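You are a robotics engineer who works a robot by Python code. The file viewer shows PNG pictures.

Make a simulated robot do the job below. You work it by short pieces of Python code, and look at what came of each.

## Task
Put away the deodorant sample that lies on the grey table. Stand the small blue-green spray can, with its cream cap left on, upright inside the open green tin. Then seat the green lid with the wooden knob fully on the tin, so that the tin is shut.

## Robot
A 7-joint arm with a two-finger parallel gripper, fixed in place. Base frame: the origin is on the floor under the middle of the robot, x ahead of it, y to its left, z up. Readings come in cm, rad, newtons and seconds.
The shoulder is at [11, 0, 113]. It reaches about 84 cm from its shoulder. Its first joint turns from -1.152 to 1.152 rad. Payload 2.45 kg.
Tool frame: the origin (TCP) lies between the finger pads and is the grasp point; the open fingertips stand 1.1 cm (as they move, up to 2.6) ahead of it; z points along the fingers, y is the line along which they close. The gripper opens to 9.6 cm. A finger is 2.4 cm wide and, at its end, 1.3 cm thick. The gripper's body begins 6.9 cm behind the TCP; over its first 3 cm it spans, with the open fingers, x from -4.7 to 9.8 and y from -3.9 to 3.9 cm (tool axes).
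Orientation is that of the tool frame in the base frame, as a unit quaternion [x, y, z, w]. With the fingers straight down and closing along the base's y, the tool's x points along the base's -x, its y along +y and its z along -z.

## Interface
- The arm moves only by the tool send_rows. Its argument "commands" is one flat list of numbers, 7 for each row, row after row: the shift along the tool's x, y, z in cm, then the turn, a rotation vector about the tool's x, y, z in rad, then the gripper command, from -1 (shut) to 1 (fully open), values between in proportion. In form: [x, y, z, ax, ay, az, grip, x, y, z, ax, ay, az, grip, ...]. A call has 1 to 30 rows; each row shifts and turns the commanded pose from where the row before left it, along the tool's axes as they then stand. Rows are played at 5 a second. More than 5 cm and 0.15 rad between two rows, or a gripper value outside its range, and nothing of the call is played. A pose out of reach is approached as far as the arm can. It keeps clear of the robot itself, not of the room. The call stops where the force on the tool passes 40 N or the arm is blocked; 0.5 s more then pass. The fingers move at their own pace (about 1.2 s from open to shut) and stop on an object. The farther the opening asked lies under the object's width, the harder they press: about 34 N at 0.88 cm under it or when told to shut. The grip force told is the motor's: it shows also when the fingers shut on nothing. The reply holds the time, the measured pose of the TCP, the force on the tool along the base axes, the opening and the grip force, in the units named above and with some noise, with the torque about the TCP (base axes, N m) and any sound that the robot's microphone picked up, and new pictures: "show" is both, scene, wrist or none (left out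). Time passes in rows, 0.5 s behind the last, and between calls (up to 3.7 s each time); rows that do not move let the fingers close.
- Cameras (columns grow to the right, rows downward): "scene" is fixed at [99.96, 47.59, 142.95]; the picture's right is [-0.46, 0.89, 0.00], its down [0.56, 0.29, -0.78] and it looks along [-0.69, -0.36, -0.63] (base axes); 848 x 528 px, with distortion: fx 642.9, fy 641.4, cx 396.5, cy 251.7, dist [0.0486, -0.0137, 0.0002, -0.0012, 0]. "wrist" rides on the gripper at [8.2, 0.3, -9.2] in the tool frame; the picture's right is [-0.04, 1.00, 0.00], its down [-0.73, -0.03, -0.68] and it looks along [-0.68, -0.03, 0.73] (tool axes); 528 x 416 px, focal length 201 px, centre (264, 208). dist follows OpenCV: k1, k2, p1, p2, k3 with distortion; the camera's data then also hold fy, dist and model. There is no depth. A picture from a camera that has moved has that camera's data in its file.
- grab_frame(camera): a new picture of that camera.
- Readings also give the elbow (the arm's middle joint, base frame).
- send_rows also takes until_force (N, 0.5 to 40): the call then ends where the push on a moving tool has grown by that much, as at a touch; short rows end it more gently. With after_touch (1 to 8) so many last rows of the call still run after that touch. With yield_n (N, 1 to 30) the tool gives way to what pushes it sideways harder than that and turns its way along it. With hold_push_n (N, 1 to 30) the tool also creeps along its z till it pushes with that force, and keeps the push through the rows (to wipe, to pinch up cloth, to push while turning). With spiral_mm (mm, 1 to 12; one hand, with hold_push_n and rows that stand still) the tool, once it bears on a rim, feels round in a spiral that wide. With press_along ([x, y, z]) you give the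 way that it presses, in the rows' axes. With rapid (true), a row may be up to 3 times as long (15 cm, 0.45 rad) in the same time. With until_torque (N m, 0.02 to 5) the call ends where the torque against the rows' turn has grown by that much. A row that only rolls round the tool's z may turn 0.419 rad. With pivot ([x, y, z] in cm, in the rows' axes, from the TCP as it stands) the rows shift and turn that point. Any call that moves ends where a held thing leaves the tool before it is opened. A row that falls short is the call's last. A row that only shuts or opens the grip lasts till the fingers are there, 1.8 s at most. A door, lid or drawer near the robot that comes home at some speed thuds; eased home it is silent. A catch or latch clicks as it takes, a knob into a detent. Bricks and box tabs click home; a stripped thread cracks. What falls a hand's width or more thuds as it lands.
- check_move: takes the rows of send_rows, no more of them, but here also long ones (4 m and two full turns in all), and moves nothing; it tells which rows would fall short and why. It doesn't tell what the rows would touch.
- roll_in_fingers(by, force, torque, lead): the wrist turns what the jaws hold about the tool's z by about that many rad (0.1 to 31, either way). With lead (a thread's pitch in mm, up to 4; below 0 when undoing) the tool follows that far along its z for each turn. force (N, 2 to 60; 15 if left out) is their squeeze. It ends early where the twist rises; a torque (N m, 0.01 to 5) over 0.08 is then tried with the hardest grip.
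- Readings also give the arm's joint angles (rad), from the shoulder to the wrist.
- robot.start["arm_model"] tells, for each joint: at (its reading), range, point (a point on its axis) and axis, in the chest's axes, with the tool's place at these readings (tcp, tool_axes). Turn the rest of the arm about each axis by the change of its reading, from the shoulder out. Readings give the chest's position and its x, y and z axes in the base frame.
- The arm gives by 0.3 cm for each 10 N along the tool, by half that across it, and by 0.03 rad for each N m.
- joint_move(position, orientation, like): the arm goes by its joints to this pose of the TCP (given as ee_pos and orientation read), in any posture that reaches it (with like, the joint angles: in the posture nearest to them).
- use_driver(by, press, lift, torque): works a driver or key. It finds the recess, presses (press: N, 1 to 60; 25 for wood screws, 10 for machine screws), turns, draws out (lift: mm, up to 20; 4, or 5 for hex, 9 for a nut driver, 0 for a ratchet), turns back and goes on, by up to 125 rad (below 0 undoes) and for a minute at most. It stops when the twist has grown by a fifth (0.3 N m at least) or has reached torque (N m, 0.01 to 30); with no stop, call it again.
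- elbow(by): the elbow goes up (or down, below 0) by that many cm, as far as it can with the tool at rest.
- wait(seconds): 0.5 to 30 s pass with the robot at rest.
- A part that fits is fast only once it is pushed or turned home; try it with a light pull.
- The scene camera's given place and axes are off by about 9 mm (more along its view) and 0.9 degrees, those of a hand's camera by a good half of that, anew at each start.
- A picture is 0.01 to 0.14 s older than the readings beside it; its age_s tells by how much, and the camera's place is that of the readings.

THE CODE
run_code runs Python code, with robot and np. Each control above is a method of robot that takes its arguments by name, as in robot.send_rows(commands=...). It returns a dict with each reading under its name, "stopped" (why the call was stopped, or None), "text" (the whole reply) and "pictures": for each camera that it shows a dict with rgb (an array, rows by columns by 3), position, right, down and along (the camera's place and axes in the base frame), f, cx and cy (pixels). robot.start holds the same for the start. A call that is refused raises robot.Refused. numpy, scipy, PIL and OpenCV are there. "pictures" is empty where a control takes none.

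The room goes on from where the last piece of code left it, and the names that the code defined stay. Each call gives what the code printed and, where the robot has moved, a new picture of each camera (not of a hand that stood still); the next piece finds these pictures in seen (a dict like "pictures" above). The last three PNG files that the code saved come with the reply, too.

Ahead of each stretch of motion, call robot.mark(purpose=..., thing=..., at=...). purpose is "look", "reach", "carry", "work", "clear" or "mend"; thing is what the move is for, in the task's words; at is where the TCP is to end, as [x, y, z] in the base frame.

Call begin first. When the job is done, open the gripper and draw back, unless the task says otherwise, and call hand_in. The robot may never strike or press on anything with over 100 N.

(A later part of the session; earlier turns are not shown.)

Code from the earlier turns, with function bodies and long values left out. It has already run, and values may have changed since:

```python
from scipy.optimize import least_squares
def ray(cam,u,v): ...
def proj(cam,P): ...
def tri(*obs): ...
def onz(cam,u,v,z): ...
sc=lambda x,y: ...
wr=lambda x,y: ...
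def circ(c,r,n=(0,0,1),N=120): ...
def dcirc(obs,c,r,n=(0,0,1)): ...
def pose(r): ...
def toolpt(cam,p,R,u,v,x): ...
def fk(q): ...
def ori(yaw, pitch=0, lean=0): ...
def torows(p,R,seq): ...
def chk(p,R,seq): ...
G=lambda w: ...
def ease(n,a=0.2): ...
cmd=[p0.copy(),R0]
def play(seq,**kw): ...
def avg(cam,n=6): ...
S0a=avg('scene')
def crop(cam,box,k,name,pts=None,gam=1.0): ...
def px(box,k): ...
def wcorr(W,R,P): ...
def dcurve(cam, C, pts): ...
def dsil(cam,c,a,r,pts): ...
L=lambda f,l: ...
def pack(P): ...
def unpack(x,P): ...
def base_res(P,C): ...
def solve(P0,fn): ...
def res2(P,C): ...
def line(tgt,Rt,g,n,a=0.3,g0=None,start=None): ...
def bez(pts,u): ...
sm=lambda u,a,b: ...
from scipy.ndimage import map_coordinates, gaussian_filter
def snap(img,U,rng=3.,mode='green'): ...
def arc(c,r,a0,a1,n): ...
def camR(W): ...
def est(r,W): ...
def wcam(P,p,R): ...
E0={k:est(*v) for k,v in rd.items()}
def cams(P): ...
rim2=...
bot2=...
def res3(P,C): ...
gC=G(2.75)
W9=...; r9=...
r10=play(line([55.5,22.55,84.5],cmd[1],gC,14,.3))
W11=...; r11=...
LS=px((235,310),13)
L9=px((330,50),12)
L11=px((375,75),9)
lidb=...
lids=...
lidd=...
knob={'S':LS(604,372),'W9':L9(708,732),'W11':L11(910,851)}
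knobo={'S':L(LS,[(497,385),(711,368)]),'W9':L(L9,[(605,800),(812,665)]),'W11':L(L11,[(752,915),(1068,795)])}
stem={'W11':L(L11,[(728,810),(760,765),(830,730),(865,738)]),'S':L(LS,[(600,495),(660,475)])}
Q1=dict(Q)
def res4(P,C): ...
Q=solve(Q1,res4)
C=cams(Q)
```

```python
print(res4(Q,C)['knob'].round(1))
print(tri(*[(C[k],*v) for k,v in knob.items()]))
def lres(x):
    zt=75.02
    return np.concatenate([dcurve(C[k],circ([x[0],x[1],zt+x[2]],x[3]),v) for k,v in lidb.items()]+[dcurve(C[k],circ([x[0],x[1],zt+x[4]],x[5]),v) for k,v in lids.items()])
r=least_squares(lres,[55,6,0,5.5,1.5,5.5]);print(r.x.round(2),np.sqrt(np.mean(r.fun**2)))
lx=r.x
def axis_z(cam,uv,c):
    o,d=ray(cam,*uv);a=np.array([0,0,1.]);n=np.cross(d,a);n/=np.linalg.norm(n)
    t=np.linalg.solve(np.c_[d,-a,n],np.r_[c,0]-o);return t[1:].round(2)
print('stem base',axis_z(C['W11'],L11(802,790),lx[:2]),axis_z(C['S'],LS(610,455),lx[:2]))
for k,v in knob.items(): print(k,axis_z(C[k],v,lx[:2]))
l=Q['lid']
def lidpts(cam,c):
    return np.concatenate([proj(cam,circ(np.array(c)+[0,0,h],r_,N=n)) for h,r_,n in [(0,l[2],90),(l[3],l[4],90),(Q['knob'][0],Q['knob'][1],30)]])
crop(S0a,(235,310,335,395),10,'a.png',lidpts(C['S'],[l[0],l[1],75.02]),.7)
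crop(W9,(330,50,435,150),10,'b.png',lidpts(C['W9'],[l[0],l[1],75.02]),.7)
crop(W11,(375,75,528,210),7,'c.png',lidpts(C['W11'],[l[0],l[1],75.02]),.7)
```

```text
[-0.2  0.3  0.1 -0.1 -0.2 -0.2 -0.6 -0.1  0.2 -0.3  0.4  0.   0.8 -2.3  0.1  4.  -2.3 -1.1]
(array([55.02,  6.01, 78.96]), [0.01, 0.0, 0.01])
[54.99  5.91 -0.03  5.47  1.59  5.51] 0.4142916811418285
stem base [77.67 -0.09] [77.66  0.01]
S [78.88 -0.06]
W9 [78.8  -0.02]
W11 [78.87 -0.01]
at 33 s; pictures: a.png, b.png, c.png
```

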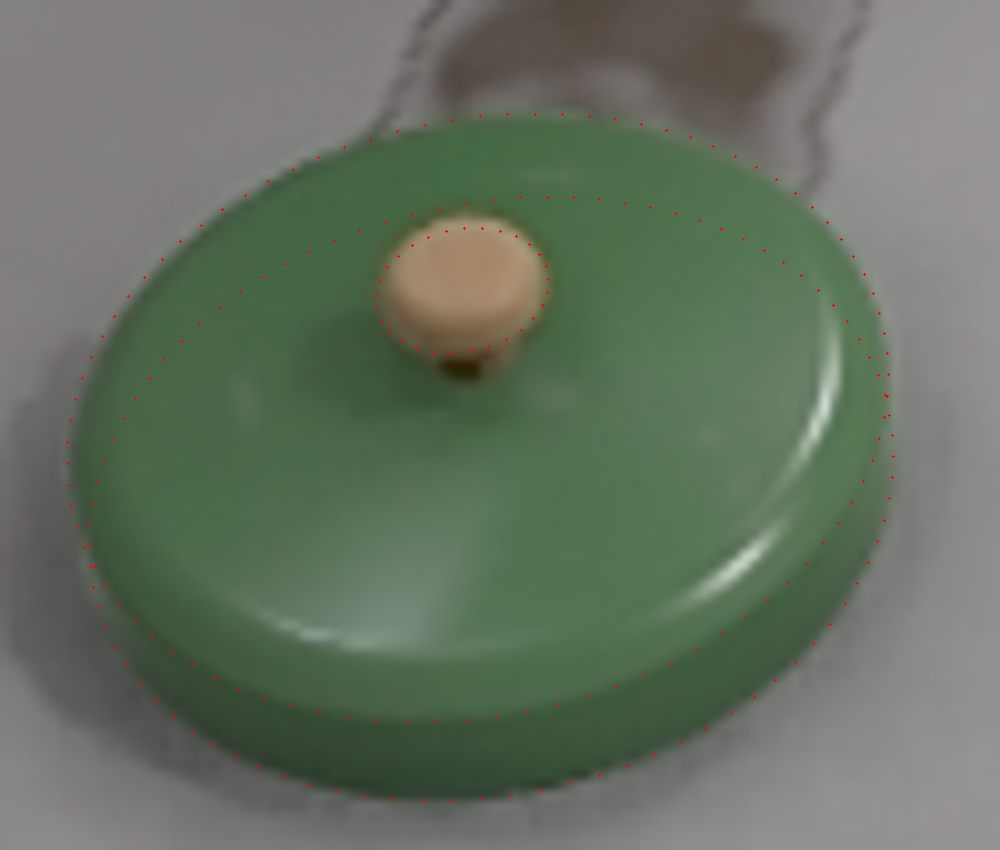

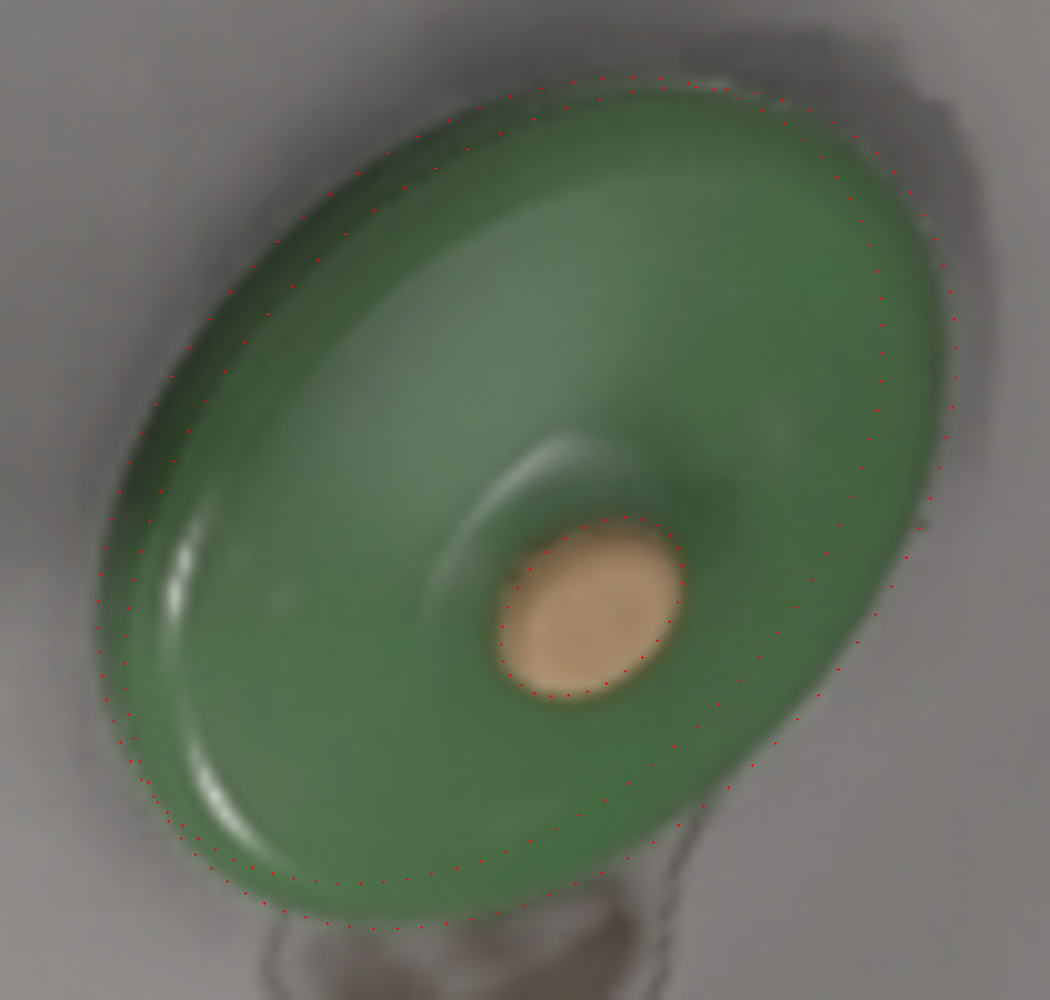

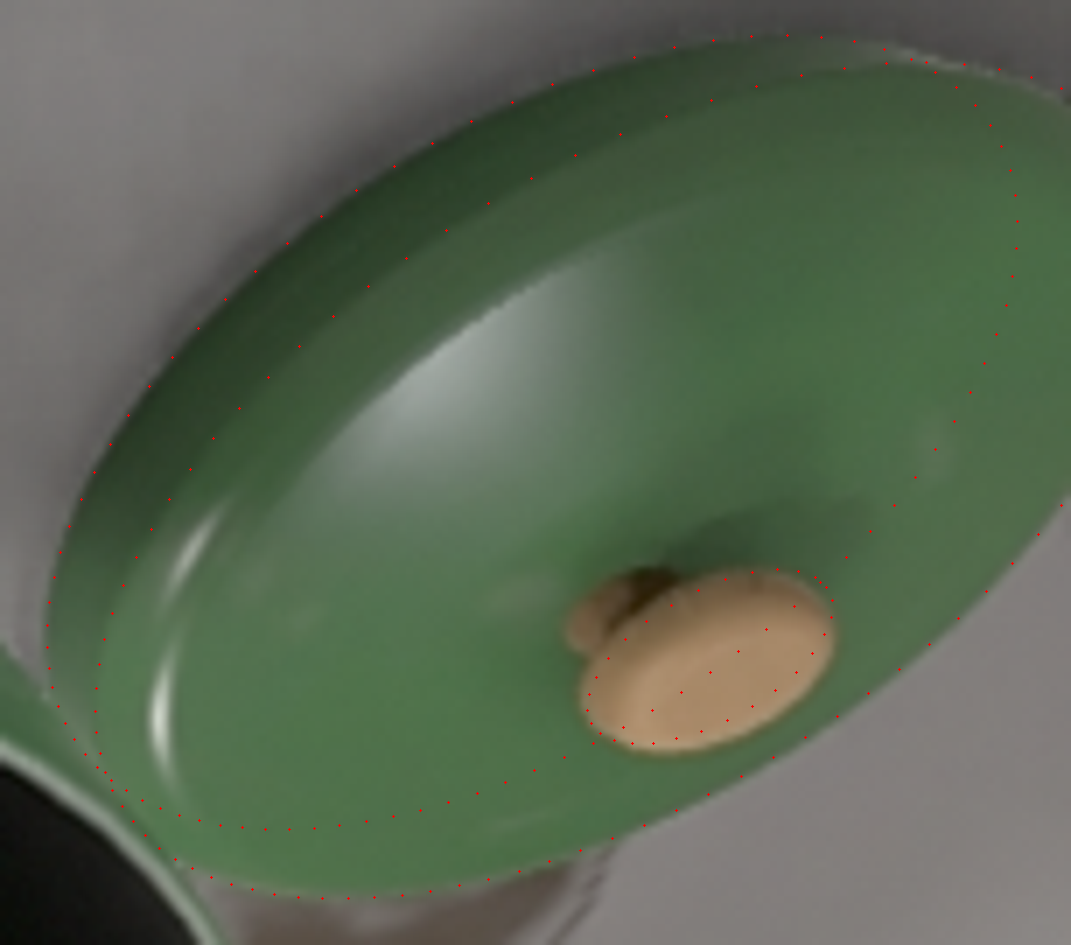

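```python
cmd[0]=np.array([55.5,22.55,83.66]);cmd[1]=ori(3.9)
gO=G(4.5)
robot.mark(purpose='clear',thing='blue-green spray can',at=[55.5,22.55,91.5])
r12=play([(cmd[0],cmd[1],gO)])
def along(path,us):
    path=np.array(path);d=np.r_[0,np.cumsum(np.linalg.norm(np.diff(path,axis=0),axis=1))]
    return [np.array([np.interp(u*d[-1],d,path[:,i]) for i in range(3)]) for u in us]
if 4.1<r12['width']<4.9 and np.linalg.norm(r12['ft_force'])<2:
    r13=play(line([55.5,22.55,91.5],cmd[1],gO,8,.35))
    S13=avg('scene',3);W13=avg('wrist',3)
    cw=wcam(Q,*est(r13,W13))
    f=lambda c:np.concatenate([proj(c,circ([*Q['tin2'],88.5],5.21,N=90)),proj(c,circ([55.45,22.57,85.7],1.71,N=30))])
    crop(W13,(130,20,410,280),4,'a.png',f(cw),.7)
    crop(S13,(310,230,470,450),5,'b.png',f(C['S']),.8)
```

```text
t: 33.5
ee_pos: [55.36, 22.54, 83.73]
orientation: [0.999, 0.032, 0.001, 0.0]
ft_force: [-0.3, 0.3, 0.7]
mean force: [-0.04, -0.15, 0.13]
moment: [0.04, 0.0, -0.02]
width: 4.48
grip_force: 0.0
joint angles: [0.113, 1.36, 1.037, 1.436, -1.257, 1.087, -2.021]
elbow: [43.0, -1.12, 118.43]
joints allow a turn about the tool's z of: [6.283, -0.873]
chest position: [11.05, -0.04, 113.11]
chest axes: [[1.0, 0.0, 0.0], [0.0, 1.0, 0.0], [0.0, 0.0, 1.0]]
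t: 35.3
ee_pos: [55.5, 22.66, 91.47]
orientation: [0.999, 0.033, 0.001, 0.0]
ft_force: [0.3, -0.2, -0.1]
moment: [-0.01, 0.01, 0.0]
width: 4.48
grip_force: 0.1
joint angles: [0.147, 1.211, 1.117, 1.468, -1.136, 1.189, -2.058]
elbow: [41.55, -1.8, 123.2]
joints allow a turn about the tool's z of: [6.283, -0.873]
chest position: [11.05, -0.04, 113.11]
chest axes: [[1.0, 0.0, 0.0], [0.0, 1.0, 0.0], [0.0, 0.0, 1.0]]
at 35 s; pictures: scene, wrist, a.png, b.png
```

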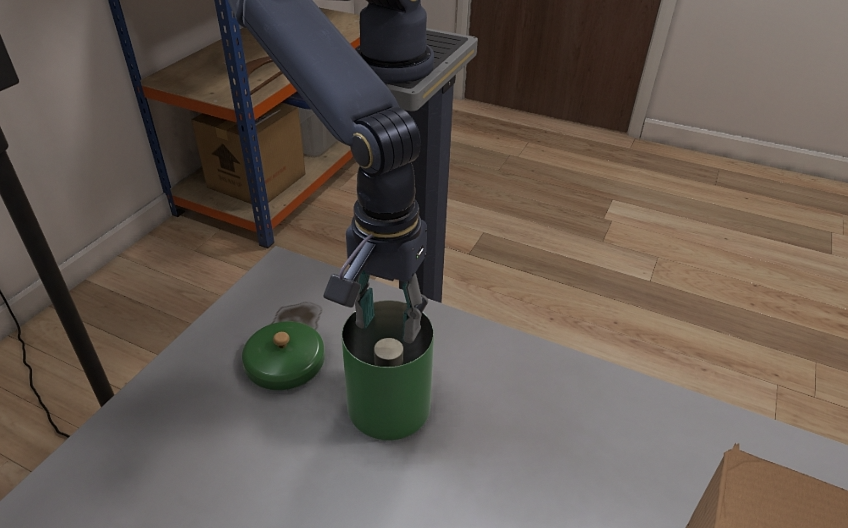

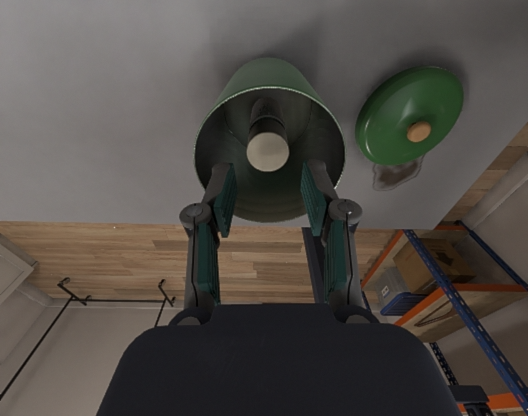

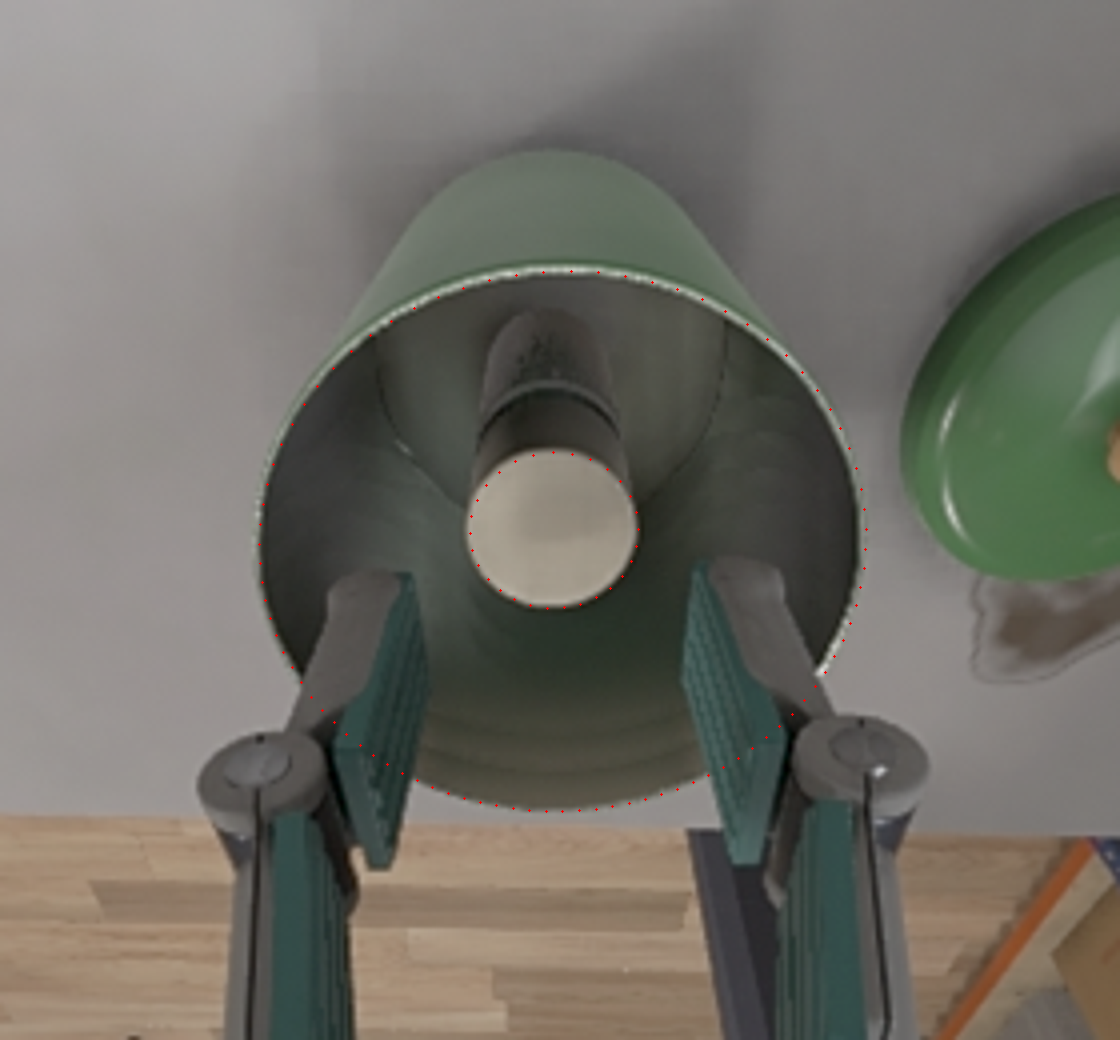

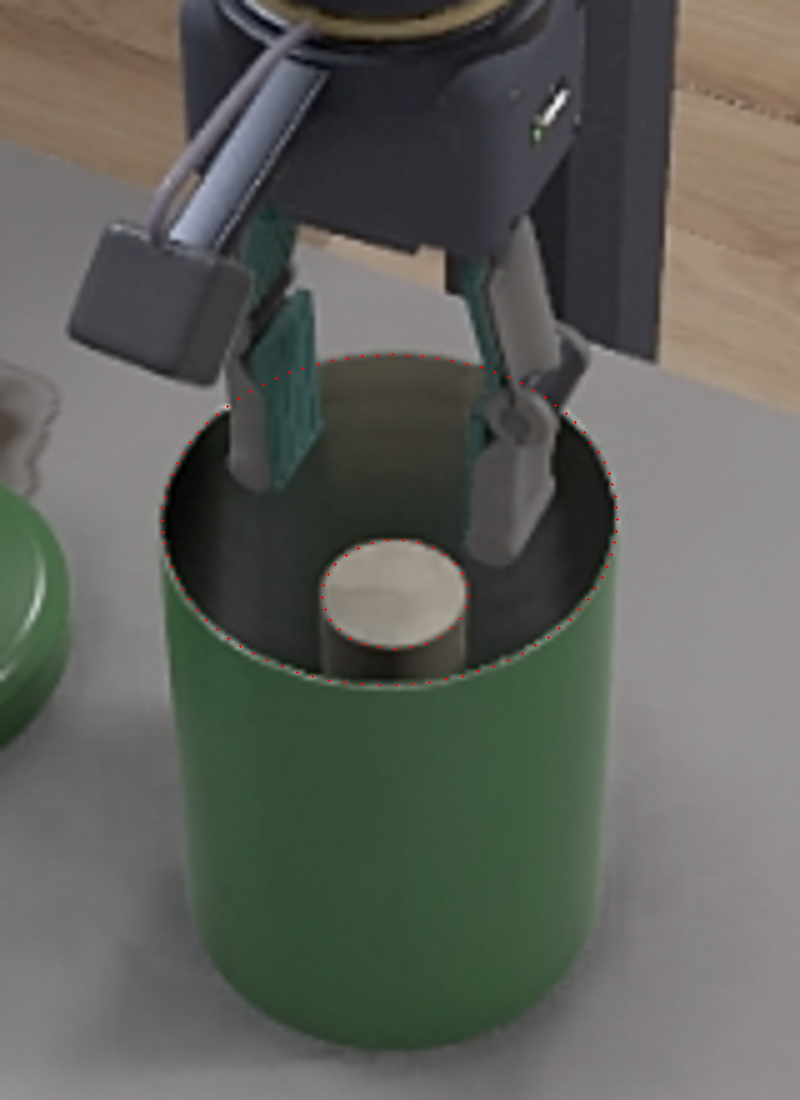

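```python
st=cmd[0].copy();kn=np.array([55.05,5.98,80.42]);pre=kn+[0,0,3]
path=[bez([st,st+[0,-.5,5],pre+[0,0,17],pre],u) for u in np.linspace(0,1,200)]+[kn]
us=ease(17,.4)
seq=[(q,cmd[1],G(4.5-.7*sm(u,.2,.6))) for q,u in zip(along(path,us),us)]
print(np.array([q[1:] for q,_,_ in seq]).round(1).tolist())
r=chk(*cmd,seq)
ok=all(q[2]>92.6 for q in path if 11.5<q[1]<21.5)
print(ok)
if ok and 'every row is in reach' in r['text']:
    robot.mark(purpose='reach',thing='wooden knob of the green lid',at=kn.tolist())
    r14=play(seq)
    S14=avg('scene',3);W14=avg('wrist',3)
    cw=wcam(Q,*est(r14,W14));print(cw['p'])
    crop(W14,(150,60,390,260),6,'a.png',lidpts(cw,[l[0],l[1],75.02]),.7)
    crop(S14,(220,260,450,450),6,'b.png',np.r_[lidpts(C['S'],[l[0],l[1],75.02]),f(C['S'])],.8)
```

```text
[[22.5, 91.7], [22.3, 92.3], [21.8, 93.2], [20.6, 94.2], [19.0, 95.1], [16.7, 95.7], [13.9, 95.7], [11.2, 94.8], [8.9, 93.1], [7.3, 90.6], [6.5, 88.0], [6.1, 85.7], [6.0, 83.8], [6.0, 82.3], [6.0, 81.3], [6.0, 80.6], [6.0, 80.4]]
every row is in reach
True
t: 39.0
ee_pos: [54.87, 6.03, 80.44]
orientation: [0.999, 0.033, -0.002, 0.0]
ft_force: [-0.2, -0.2, -0.2]
moment: [0.02, 0.02, -0.02]
width: 3.84
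grip_force: 0.0
joint angles: [0.515, 1.34, 0.965, 1.672, -1.36, 0.958, -2.19]
elbow: [39.9, -13.79, 118.91]
joints allow a turn about the tool's z of: [6.283, -0.698]
chest position: [11.05, -0.04, 113.11]
chest axes: [[1.0, 0.0, 0.0], [0.0, 1.0, 0.0], [0.0, 0.0, 1.0]]
[54.9264544  5.9569073 80.4704254]
at 39 s; pictures: scene, wrist, a.png, b.png
```

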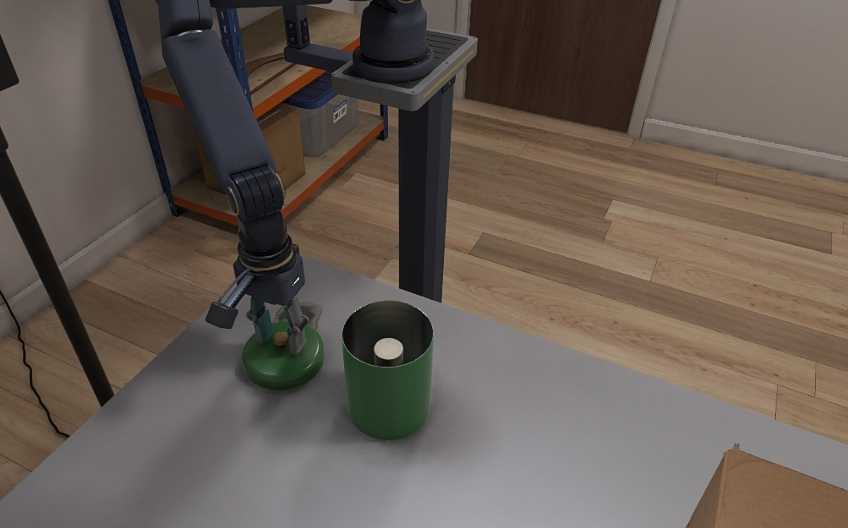

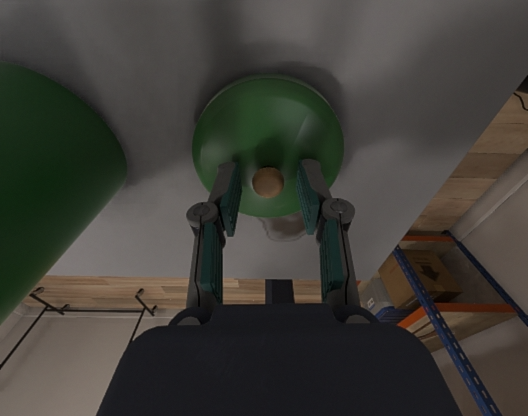

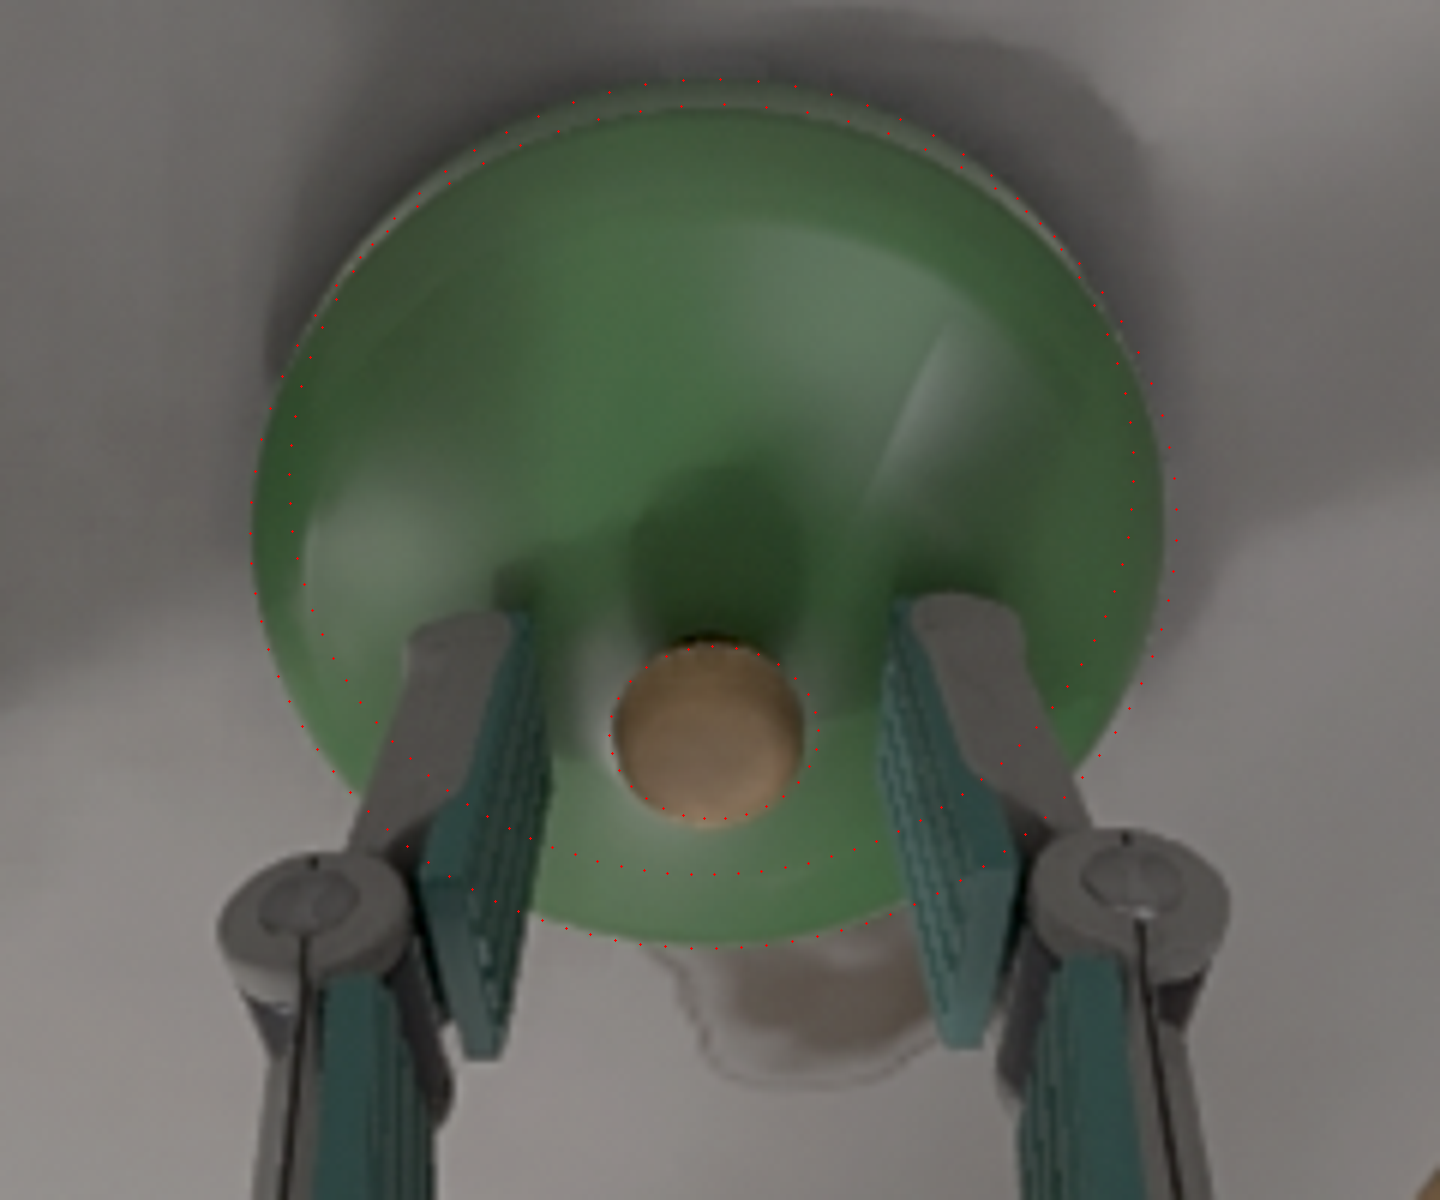

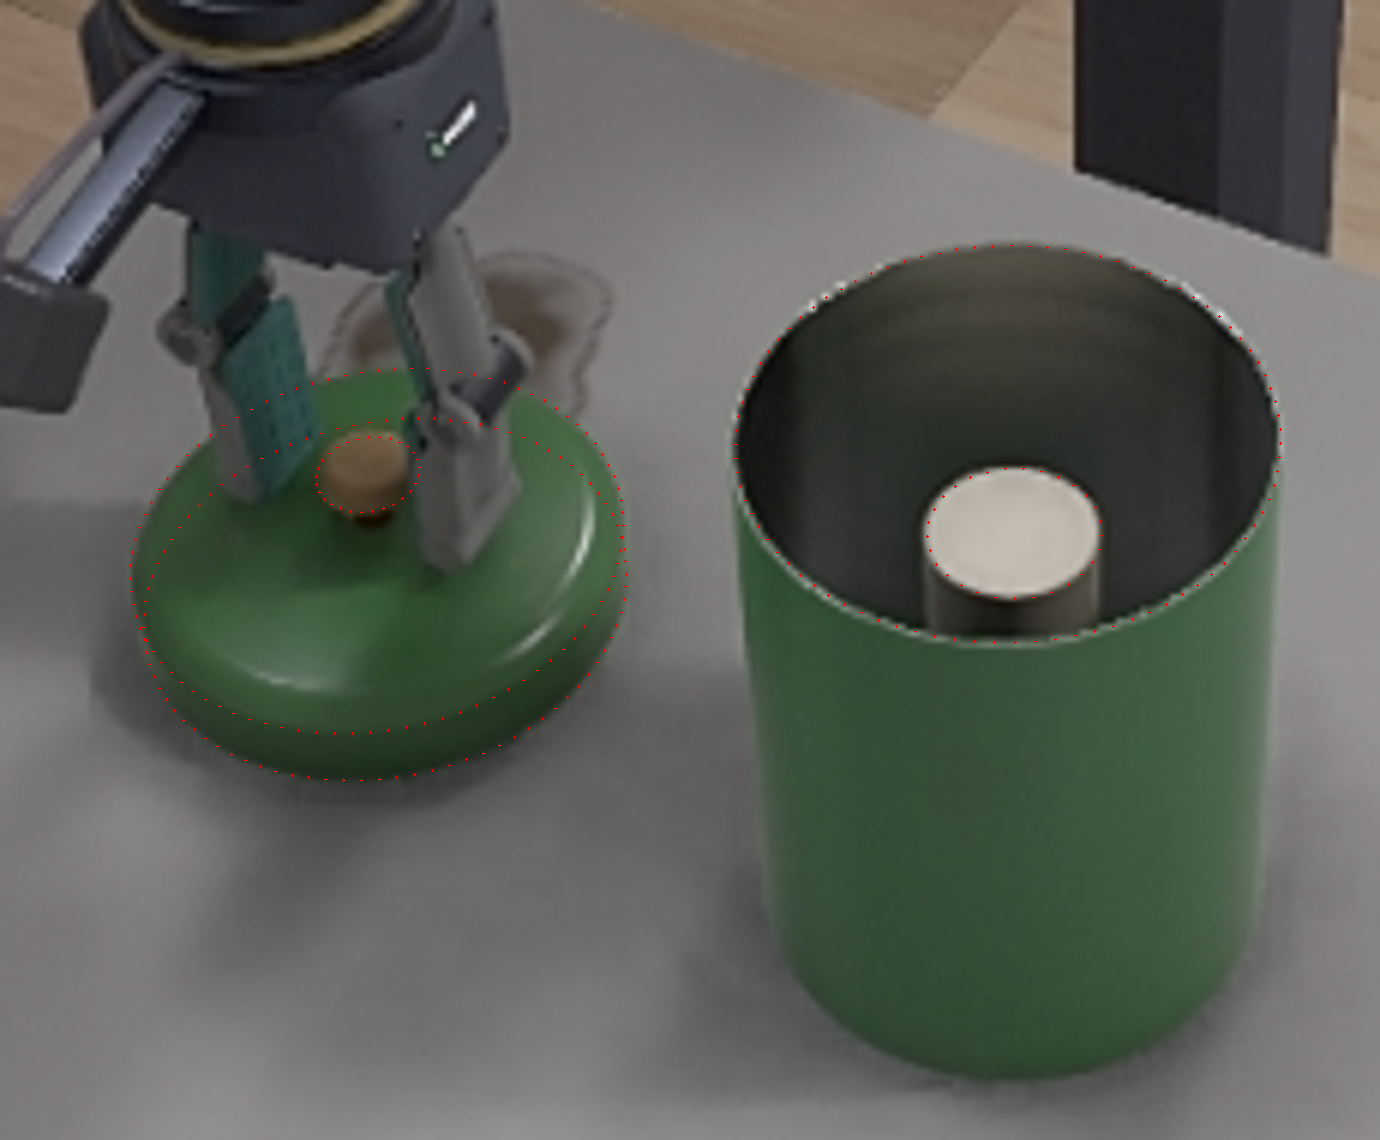

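```python
robot.mark(purpose='reach',thing='wooden knob of the green lid',at=kn.tolist())
gL=-1.0
r15=play([(cmd[0],cmd[1],gL)])
W15=avg('wrist',4);S15=avg('scene',2)
st=cmd[0].copy();ov=np.array([55.52,22.49,95.2])
path=[st]+[bez([st+[0,0,7],st+[0,0,20],ov+[0,-3,4.5],ov],u) for u in np.linspace(0,1,200)]
seq=[(q,cmd[1],gL) for q in along(path,ease(18,.35))]
print([(float(round(np.linalg.norm(q[:2]-Q['tin2'])-10.75,1)),float(round(q[2]-5.45-88.5,1))) for q,_,_ in seq])
ok=all(q[2]-93.95>1.1 for q in path if np.linalg.norm(q[:2]-Q['tin2'])<12)
r=chk(*cmd,seq);print(ok)
if ok and 1.7<r15['width']<2.4 and 'every row is in reach' in r['text']:
    robot.mark(purpose='carry',thing='green lid',at=[55.5,22.5,93.9])
    r16=play(seq)
    S16=avg('scene',4);W16=avg('wrist',4)
    cw=wcam(Q,*est(r16,W16));print(cw['p'])
    lc=cw['p']+[0.05,0,-5.45]
    crop(W16,(150,40,390,240),6,'a.png',np.r_[lidpts(cw,lc),proj(cw,arc([*Q['tin2'],75.05],5.21,-60,60,20))],.7)
    crop(S16,(320,250,460,450),7,'b.png',np.r_[lidpts(C['S'],lc),proj(C['S'],arc([*Q['tin2'],88.5],5.21,-60,120,40))],.8)
```

```text
t: 40.2
ee_pos: [54.87, 6.03, 80.44]
orientation: [0.999, 0.033, -0.002, -0.001]
ft_force: [0.1, -0.4, 1.0]
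mean force: [0.06, 0.12, 0.0]
moment: [0.01, 0.01, -0.01]
width: 2.04
grip_force: 33.6
joint angles: [0.517, 1.34, 0.965, 1.674, -1.36, 0.958, -2.19]
elbow: [39.66, -13.66, 118.84]
joints allow a turn about the tool's z of: [6.283, -0.698]
chest position: [11.05, -0.04, 113.11]
chest axes: [[1.0, 0.0, 0.0], [0.0, 1.0, 0.0], [0.0, 0.0, 1.0]]
[(5.8, -13.3), (5.8, -12.7), (5.8, -11.6), (5.8, -10.2), (5.8, -8.3), (5.8, -5.9), (5.5, -3.3), (4.6, -0.8), (3.1, 1.4), (1.0, 3.0), (-1.4, 3.9), (-4.1, 4.2), (-6.3, 3.9), (-8.1, 3.3), (-9.4, 2.6), (-10.2, 1.9), (-10.6, 1.4), (-10.7, 1.2)]
every row is in reach
True
t: 44.2
ee_pos: [55.36, 22.42, 95.26]
orientation: [0.999, 0.033, -0.002, 0.0]
ft_force: [-0.7, -0.1, -0.1]
moment: [0.0, 0.0, 0.05]
width: 2.04
grip_force: 34.1
joint angles: [0.164, 1.155, 1.161, 1.457, -1.084, 1.25, -2.084]
elbow: [40.94, -2.39, 124.62]
joints allow a turn about the tool's z of: [6.283, -0.873]
chest position: [11.05, -0.04, 113.11]
chest axes: [[1.0, 0.0, 0.0], [0.0, 1.0, 0.0], [0.0, 0.0, 1.0]]
[55.45471212 22.40929043 95.21235728]
at 44 s; pictures: scene, wrist, a.png, b.png
```

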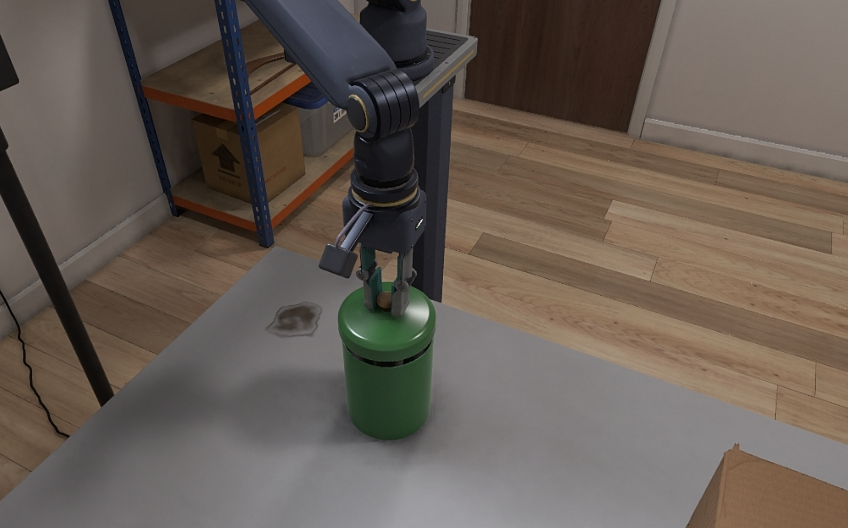

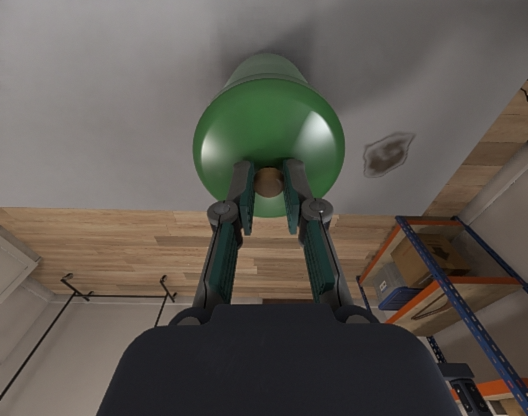

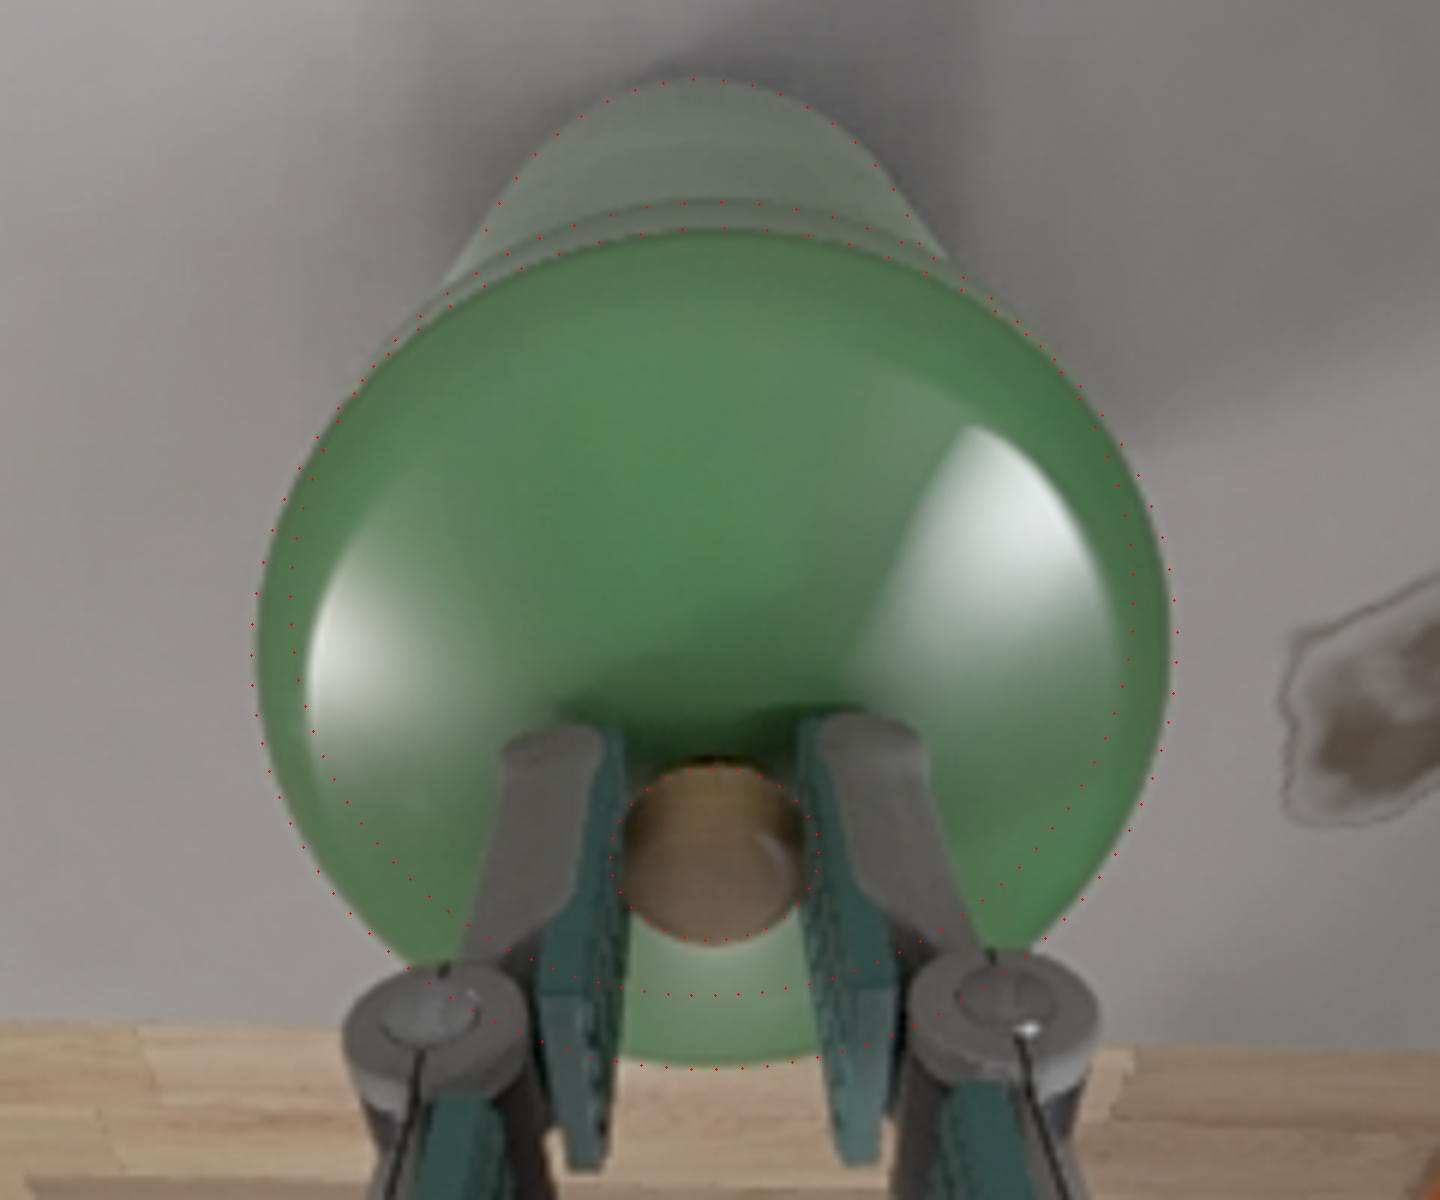

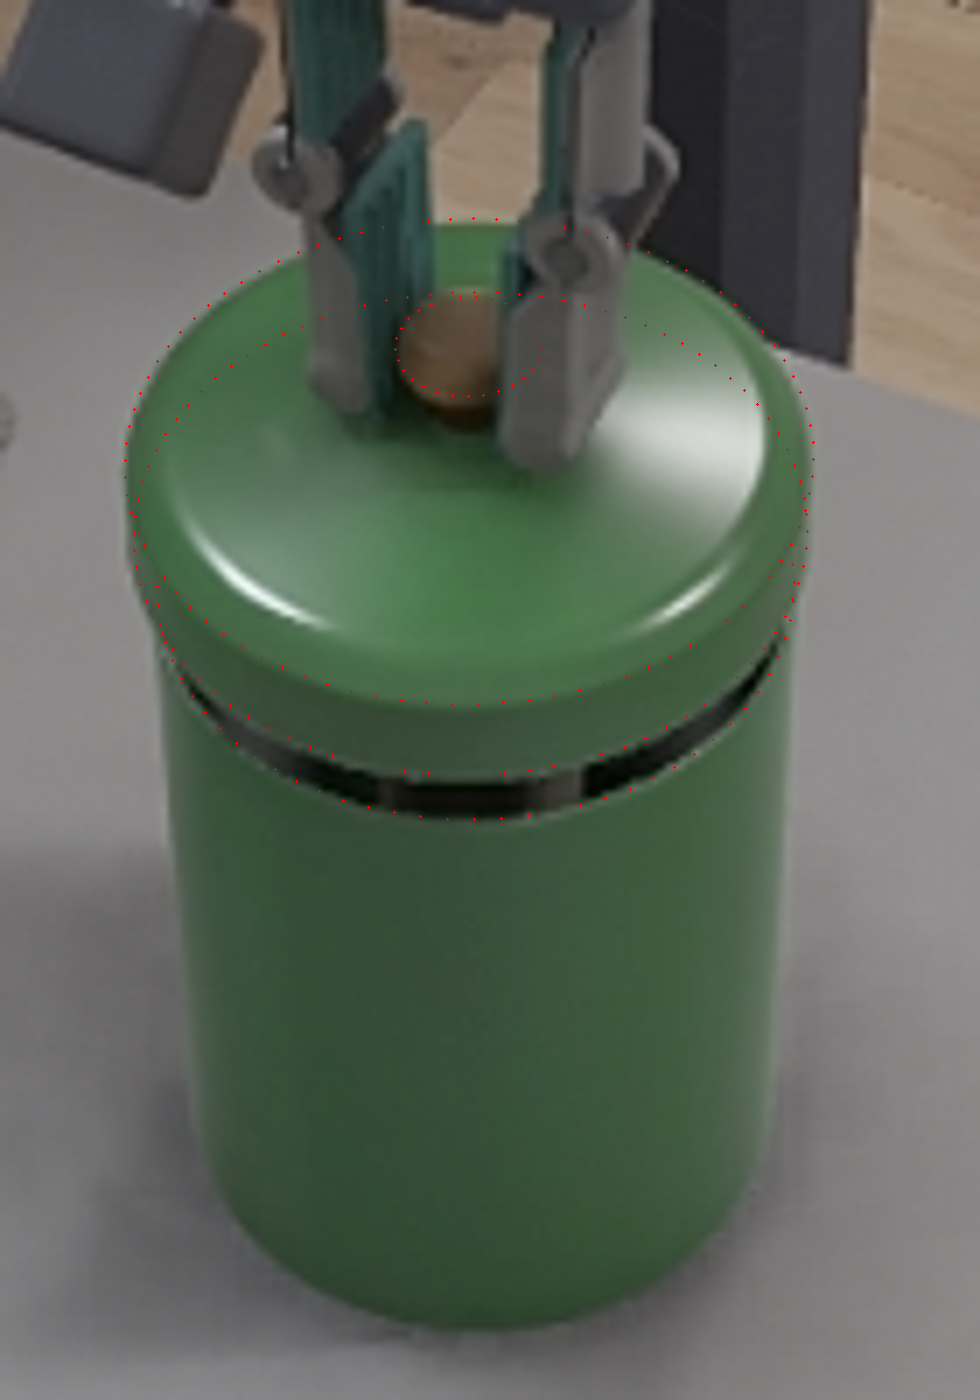

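```python
def snap2(img,U,rng=2.5):
    a=img.astype(float);Y=.299*a[...,0]+.587*a[...,1]+.114*a[...,2]
    T=np.gradient(U,axis=0);T/=np.linalg.norm(T,axis=1)[:,None];N=np.c_[T[:,1],-T[:,0]]
    ts=np.arange(-rng-1,rng+1.01,.1);out=[];st_=[]
    for u,n,t in zip(U,N,T):
        g=0
        for ch in range(3):
            pr=np.mean([map_coordinates(a[...,ch],(u+k*t+np.outer(ts,n))[:,::-1].T,order=1,mode='nearest') for k in(-1.5,-.5,.5,1.5)],0)
            g=g+np.gradient(gaussian_filter(pr,5,mode='nearest'))**2
        g=np.sqrt(g)[10:-10];i=g.argmax()
        if 0<i<len(g)-1 and g[i]*10>3: out.append(u+ts[10+i]*n)
    return np.array(out)
for k,v in {'W14':(r14,W14),'W16':(r16,W16),'W13':(r13,W13)}.items(): E0[k]=est(*v);Q[k]=np.zeros(6)
C=cams(Q)
def sn(img,k,c,r_,spans,rng=2.5): return np.concatenate([snap2(img['rgb'],proj(C[k],arc(c,r_,a0,a1,max(3,int((a1-a0)/8)))),rng).reshape(-1,2) for a0,a1 in spans])
c0=np.array([l[0],l[1],75.02]);c1=lc.copy();H=np.array([0,0,1.62])
obs0={'b':{'S':sn(S0a,'S',c0,5.44,[(-20,105)]),'W14':sn(W14,'W14',c0,5.44,[(-20,28)],2),'W11':sn(W11,'W11',c0,5.44,[(15,125)]),'W5':lidb['W5']},
      's':{'S':sn(S0a,'S',c0+H,5.45,[(5,85),(150,185),(260,300)]),'W14':sn(W14,'W14',c0+H,5.45,[(-115,-60),(-20,28),(65,120),(165,200)],2.2),'W13':sn(W13,'W13',c0+H,5.45,[(150,330)]),'W9':sn(W9,'W9',c0+H,5.45,[(140,340)])}}
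obs1={'b':{'S':sn(S16,'S',c1,5.44,[(-20,80)],2),'W16':sn(W16,'W16',c1,5.44,[(-20,28)],2)},
      's':{'S':sn(S16,'S',c1+H,5.45,[(-10,70),(130,172),(245,290)]),'W16':sn(W16,'W16',c1+H,5.45,[(-120,-60),(-20,28),(65,128),(172,196)],2.2)}}
bot2['W16']=sn(W16,'W16',[*Q['tin2'],75.05],5.21,[(-35,42)],2)
bot2['W13']=sn(W13,'W13',[*Q['tin2'],75.05],5.21,[(-35,42)],2)
bot2['W9']=sn(W9,'W9',[*Q['tin2'],75.05],5.21,[(-35,42)],2)
rim2['W13'],_=snap(W13['rgb'],proj(C['W13'],arc([*Q['tin2'],88.49],5.2,-110,118,20)),3,'ridge')
rim2['S']=np.r_[snap(S14['rgb'],proj(C['S'],arc([*Q['tin2'],88.5],5.21,-40,100,14)),2,'ridge')[0],snap(S14['rgb'],proj(C['S'],arc([*Q['tin2'],88.5],5.21,145,165,4)),2,'ridge')[0],snap(S14['rgb'],proj(C['S'],arc([*Q['tin2'],88.5],5.21,245,265,4)),2,'ridge')[0]]
Q2=dict(Q);Q2.pop('knob');Q2['lid']=[l[0],l[1],5.44,1.62,5.45];Q2['held']=[*c1,0,0]
def res5(P,C):
    R=res3(P,C);l=P['lid'];zt=P['zt'][0];h=P['held'];n=np.array([h[3],h[4],1]);o=[]
    for O,c,nn in [(obs0,np.array([l[0],l[1],zt]),np.array([0,0,1.])),(obs1,h[:3],n)]:
        o.append(np.concatenate([dcurve(C[k],circ(c,l[2],nn),v) for k,v in O['b'].items() if len(v)]+[dcurve(C[k],circ(c+nn*l[3],l[4],nn),v) for k,v in O['s'].items() if len(v)]))
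    R['lid0'],R['lid1']=o
    return R
Q2=solve(Q2,res5);C2=cams(Q2)
print('offset',Q2['held'][:2]-Q2['tin2'],'gap',Q2['held'][2]-Q2['tin'][2],'tcp',C2['W16']['p'])
```

```text
dS [ 0.761 -0.466 -0.7    0.001 -0.007 -0.002] +- [0.155 0.156 0.175 0.001 0.002 0.002]
dW [-0.406 -0.181 -0.095  0.005  0.009  0.002] +- [0.047 0.034 0.075 0.001 0.001 0.001]
zt [75.014] +- [0.066]
tin [56.811 28.632 88.513  5.224] +- [0.05  0.043 0.073 0.014]
tin2 [55.51  22.491] +- [0.047 0.039]
can [51.138 38.737  0.064  1.762  1.711] +- [0.058 0.046 0.003 0.013 0.009]
cs [ 2.023  6.498  7.542 10.307] +- [0.041 0.037 0.036 0.036]
up [43.299 39.076] +- [0.055 0.044]
corner [35.044 -9.611  0.001] +- [0.116 0.176 0.002]
gx [1.351 1.165] +- [0.059 0.02 ]
gh [4.902 2.646 1.7   3.351] +- [0.036 0.029 0.6   0.032]
gp [6.106 3.906 2.964 4.689] +- [0.051 0.036 0.033 0.087]
gzp [-3.774 -2.435 -2.258 -2.95 ] +- [0.084 0.09  0.087 0.142]
gzt [0.952 2.295 2.4   1.965] +- [0.088 0.095 0.6   0.095]
asym [-0.006 -0.005  0.     0.007] +- [0.03  0.031 0.034 0.033]
W0 [-0.033 -0.004 -0.015 -0.001  0.    -0.001] +- [0.066 0.058 0.06  0.002 0.002 0.002]
W1 [ 0.04  -0.022  0.034  0.    -0.001 -0.   ] +- [0.042 0.04  0.042 0.001 0.002 0.002]
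W2 [ 0.029  0.052  0.068  0.    -0.    -0.   ] +- [0.041 0.037 0.047 0.001 0.002 0.002]
W5 [ 0.037 -0.002 -0.035 -0.     0.001  0.   ] +- [0.068 0.038 0.067 0.002 0.002 0.002]
W7 [-0.093 -0.033 -0.017 -0.     0.     0.   ] +- [0.046 0.038 0.045 0.002 0.002 0.002]
W9 [-0.017  0.017 -0.059  0.     0.001  0.001] +- [0.036 0.037 0.052 0.001 0.001 0.002]
W11 [ 0.025  0.019 -0.031 -0.    -0.001  0.   ] +- [0.032 0.031 0.038 0.001 0.002 0.002]
lid [54.99   6.006  5.44   1.681  5.442] +- [0.055 0.057 0.024 0.044 0.017]
W14 [-0.024 -0.009  0.043  0.    -0.001  0.   ] +- [0.043 0.049 0.049 0.002 0.002 0.002]
W16 [ 0.016  0.038 -0.008 -0.     0.     0.   ] +- [0.044 0.042 0.051 0.002 0.002 0.002]
W13 [-0.002 -0.052  0.029 -0.     0.001  0.   ] +- [0.032 0.032 0.04  0.001 0.001 0.001]
held [55.566 22.453 89.741  0.009 -0.001] +- [0.063 0.047 0.086 0.006 0.006]
prior rms 0.4 max 0.73
poses rms 0.24 max 0.77
rim rms 0.34 max 1.1
bot rms 0.25 max 0.82
band rms 0.32 max 0.82
lab rms 0.32 max 0.56
capb rms 0.39 max 0.97
capt rms 0.45 max 1.07
cbot rms 0.64 max 1.27
sil rms 0.29 max 0.59
corner rms 0.14 max 0.19
edge rms 0.26 max 0.72
grip rms 0.2 max 0.76
gprior rms 0.04 max 0.07
lid0 rms 0.38 max 1.89
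lid1 rms 0.28 max 1.64
offset [ 0.05606681 -0.03764806] gap 1.2282877962181118 tcp [55.47052773 22.44768016 95.20409432]
at 44 s; pictures: none, as the robot has not moved
```

```python
robot.mark(purpose='carry',thing='green lid',at=[55.49,22.51,92.4])
dz=np.cumsum([.3,.35,.25]+[.15]*17)
r17=play([(np.array([55.49,22.51,95.2-d]),cmd[1],gL) for d in dz],until_force=6)
S17=avg('scene',4);W17=avg('wrist',3)
Q=Q2;C=C2
def lidpts(cam,c): return np.concatenate([proj(cam,circ(np.array(c)+[0,0,h],r_,N=n)) for h,r_,n in [(0,5.44,90),(1.68,5.44,90)]])
cw=wcam(Q,*est(r17,W17));print(cw['p']);lc=cw['p']+[0.07,0,-5.46]
crop(W17,(150,40,390,240),5,'a.png',np.r_[lidpts(cw,lc),proj(cw,arc([*Q['tin2'],75.05],5.21,-60,60,20))],.7)
crop(S17,(320,250,460,450),7,'b.png',np.r_[lidpts(C['S'],lc),proj(C['S'],arc([*Q['tin2'],75.05],5.21,-60,120,40))],.8)
```

```text
t: 48.2
ee_pos: [55.49, 22.54, 92.67]
orientation: [0.999, 0.033, -0.002, 0.0]
ft_force: [-0.1, 0.0, 1.6]
moment: [0.01, -0.01, 0.01]
width: 2.04
grip_force: 33.6
joint angles: [0.155, 1.201, 1.143, 1.463, -1.127, 1.218, -2.063]
elbow: [41.35, -2.39, 123.46]
joints allow a turn about the tool's z of: [6.283, -0.873]
chest position: [11.05, -0.04, 113.11]
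chest axes: [[1.0, 0.0, 0.0], [0.0, 1.0, 0.0], [0.0, 0.0, 1.0]]
stopped in row 17: the force on the tool changed by as much as was asked; the commanded pose now lies on the row's line, as far along as the tool got
[55.45534261 22.52499672 92.70024738]
at 48 s; pictures: scene, wrist, a.png, b.png
```

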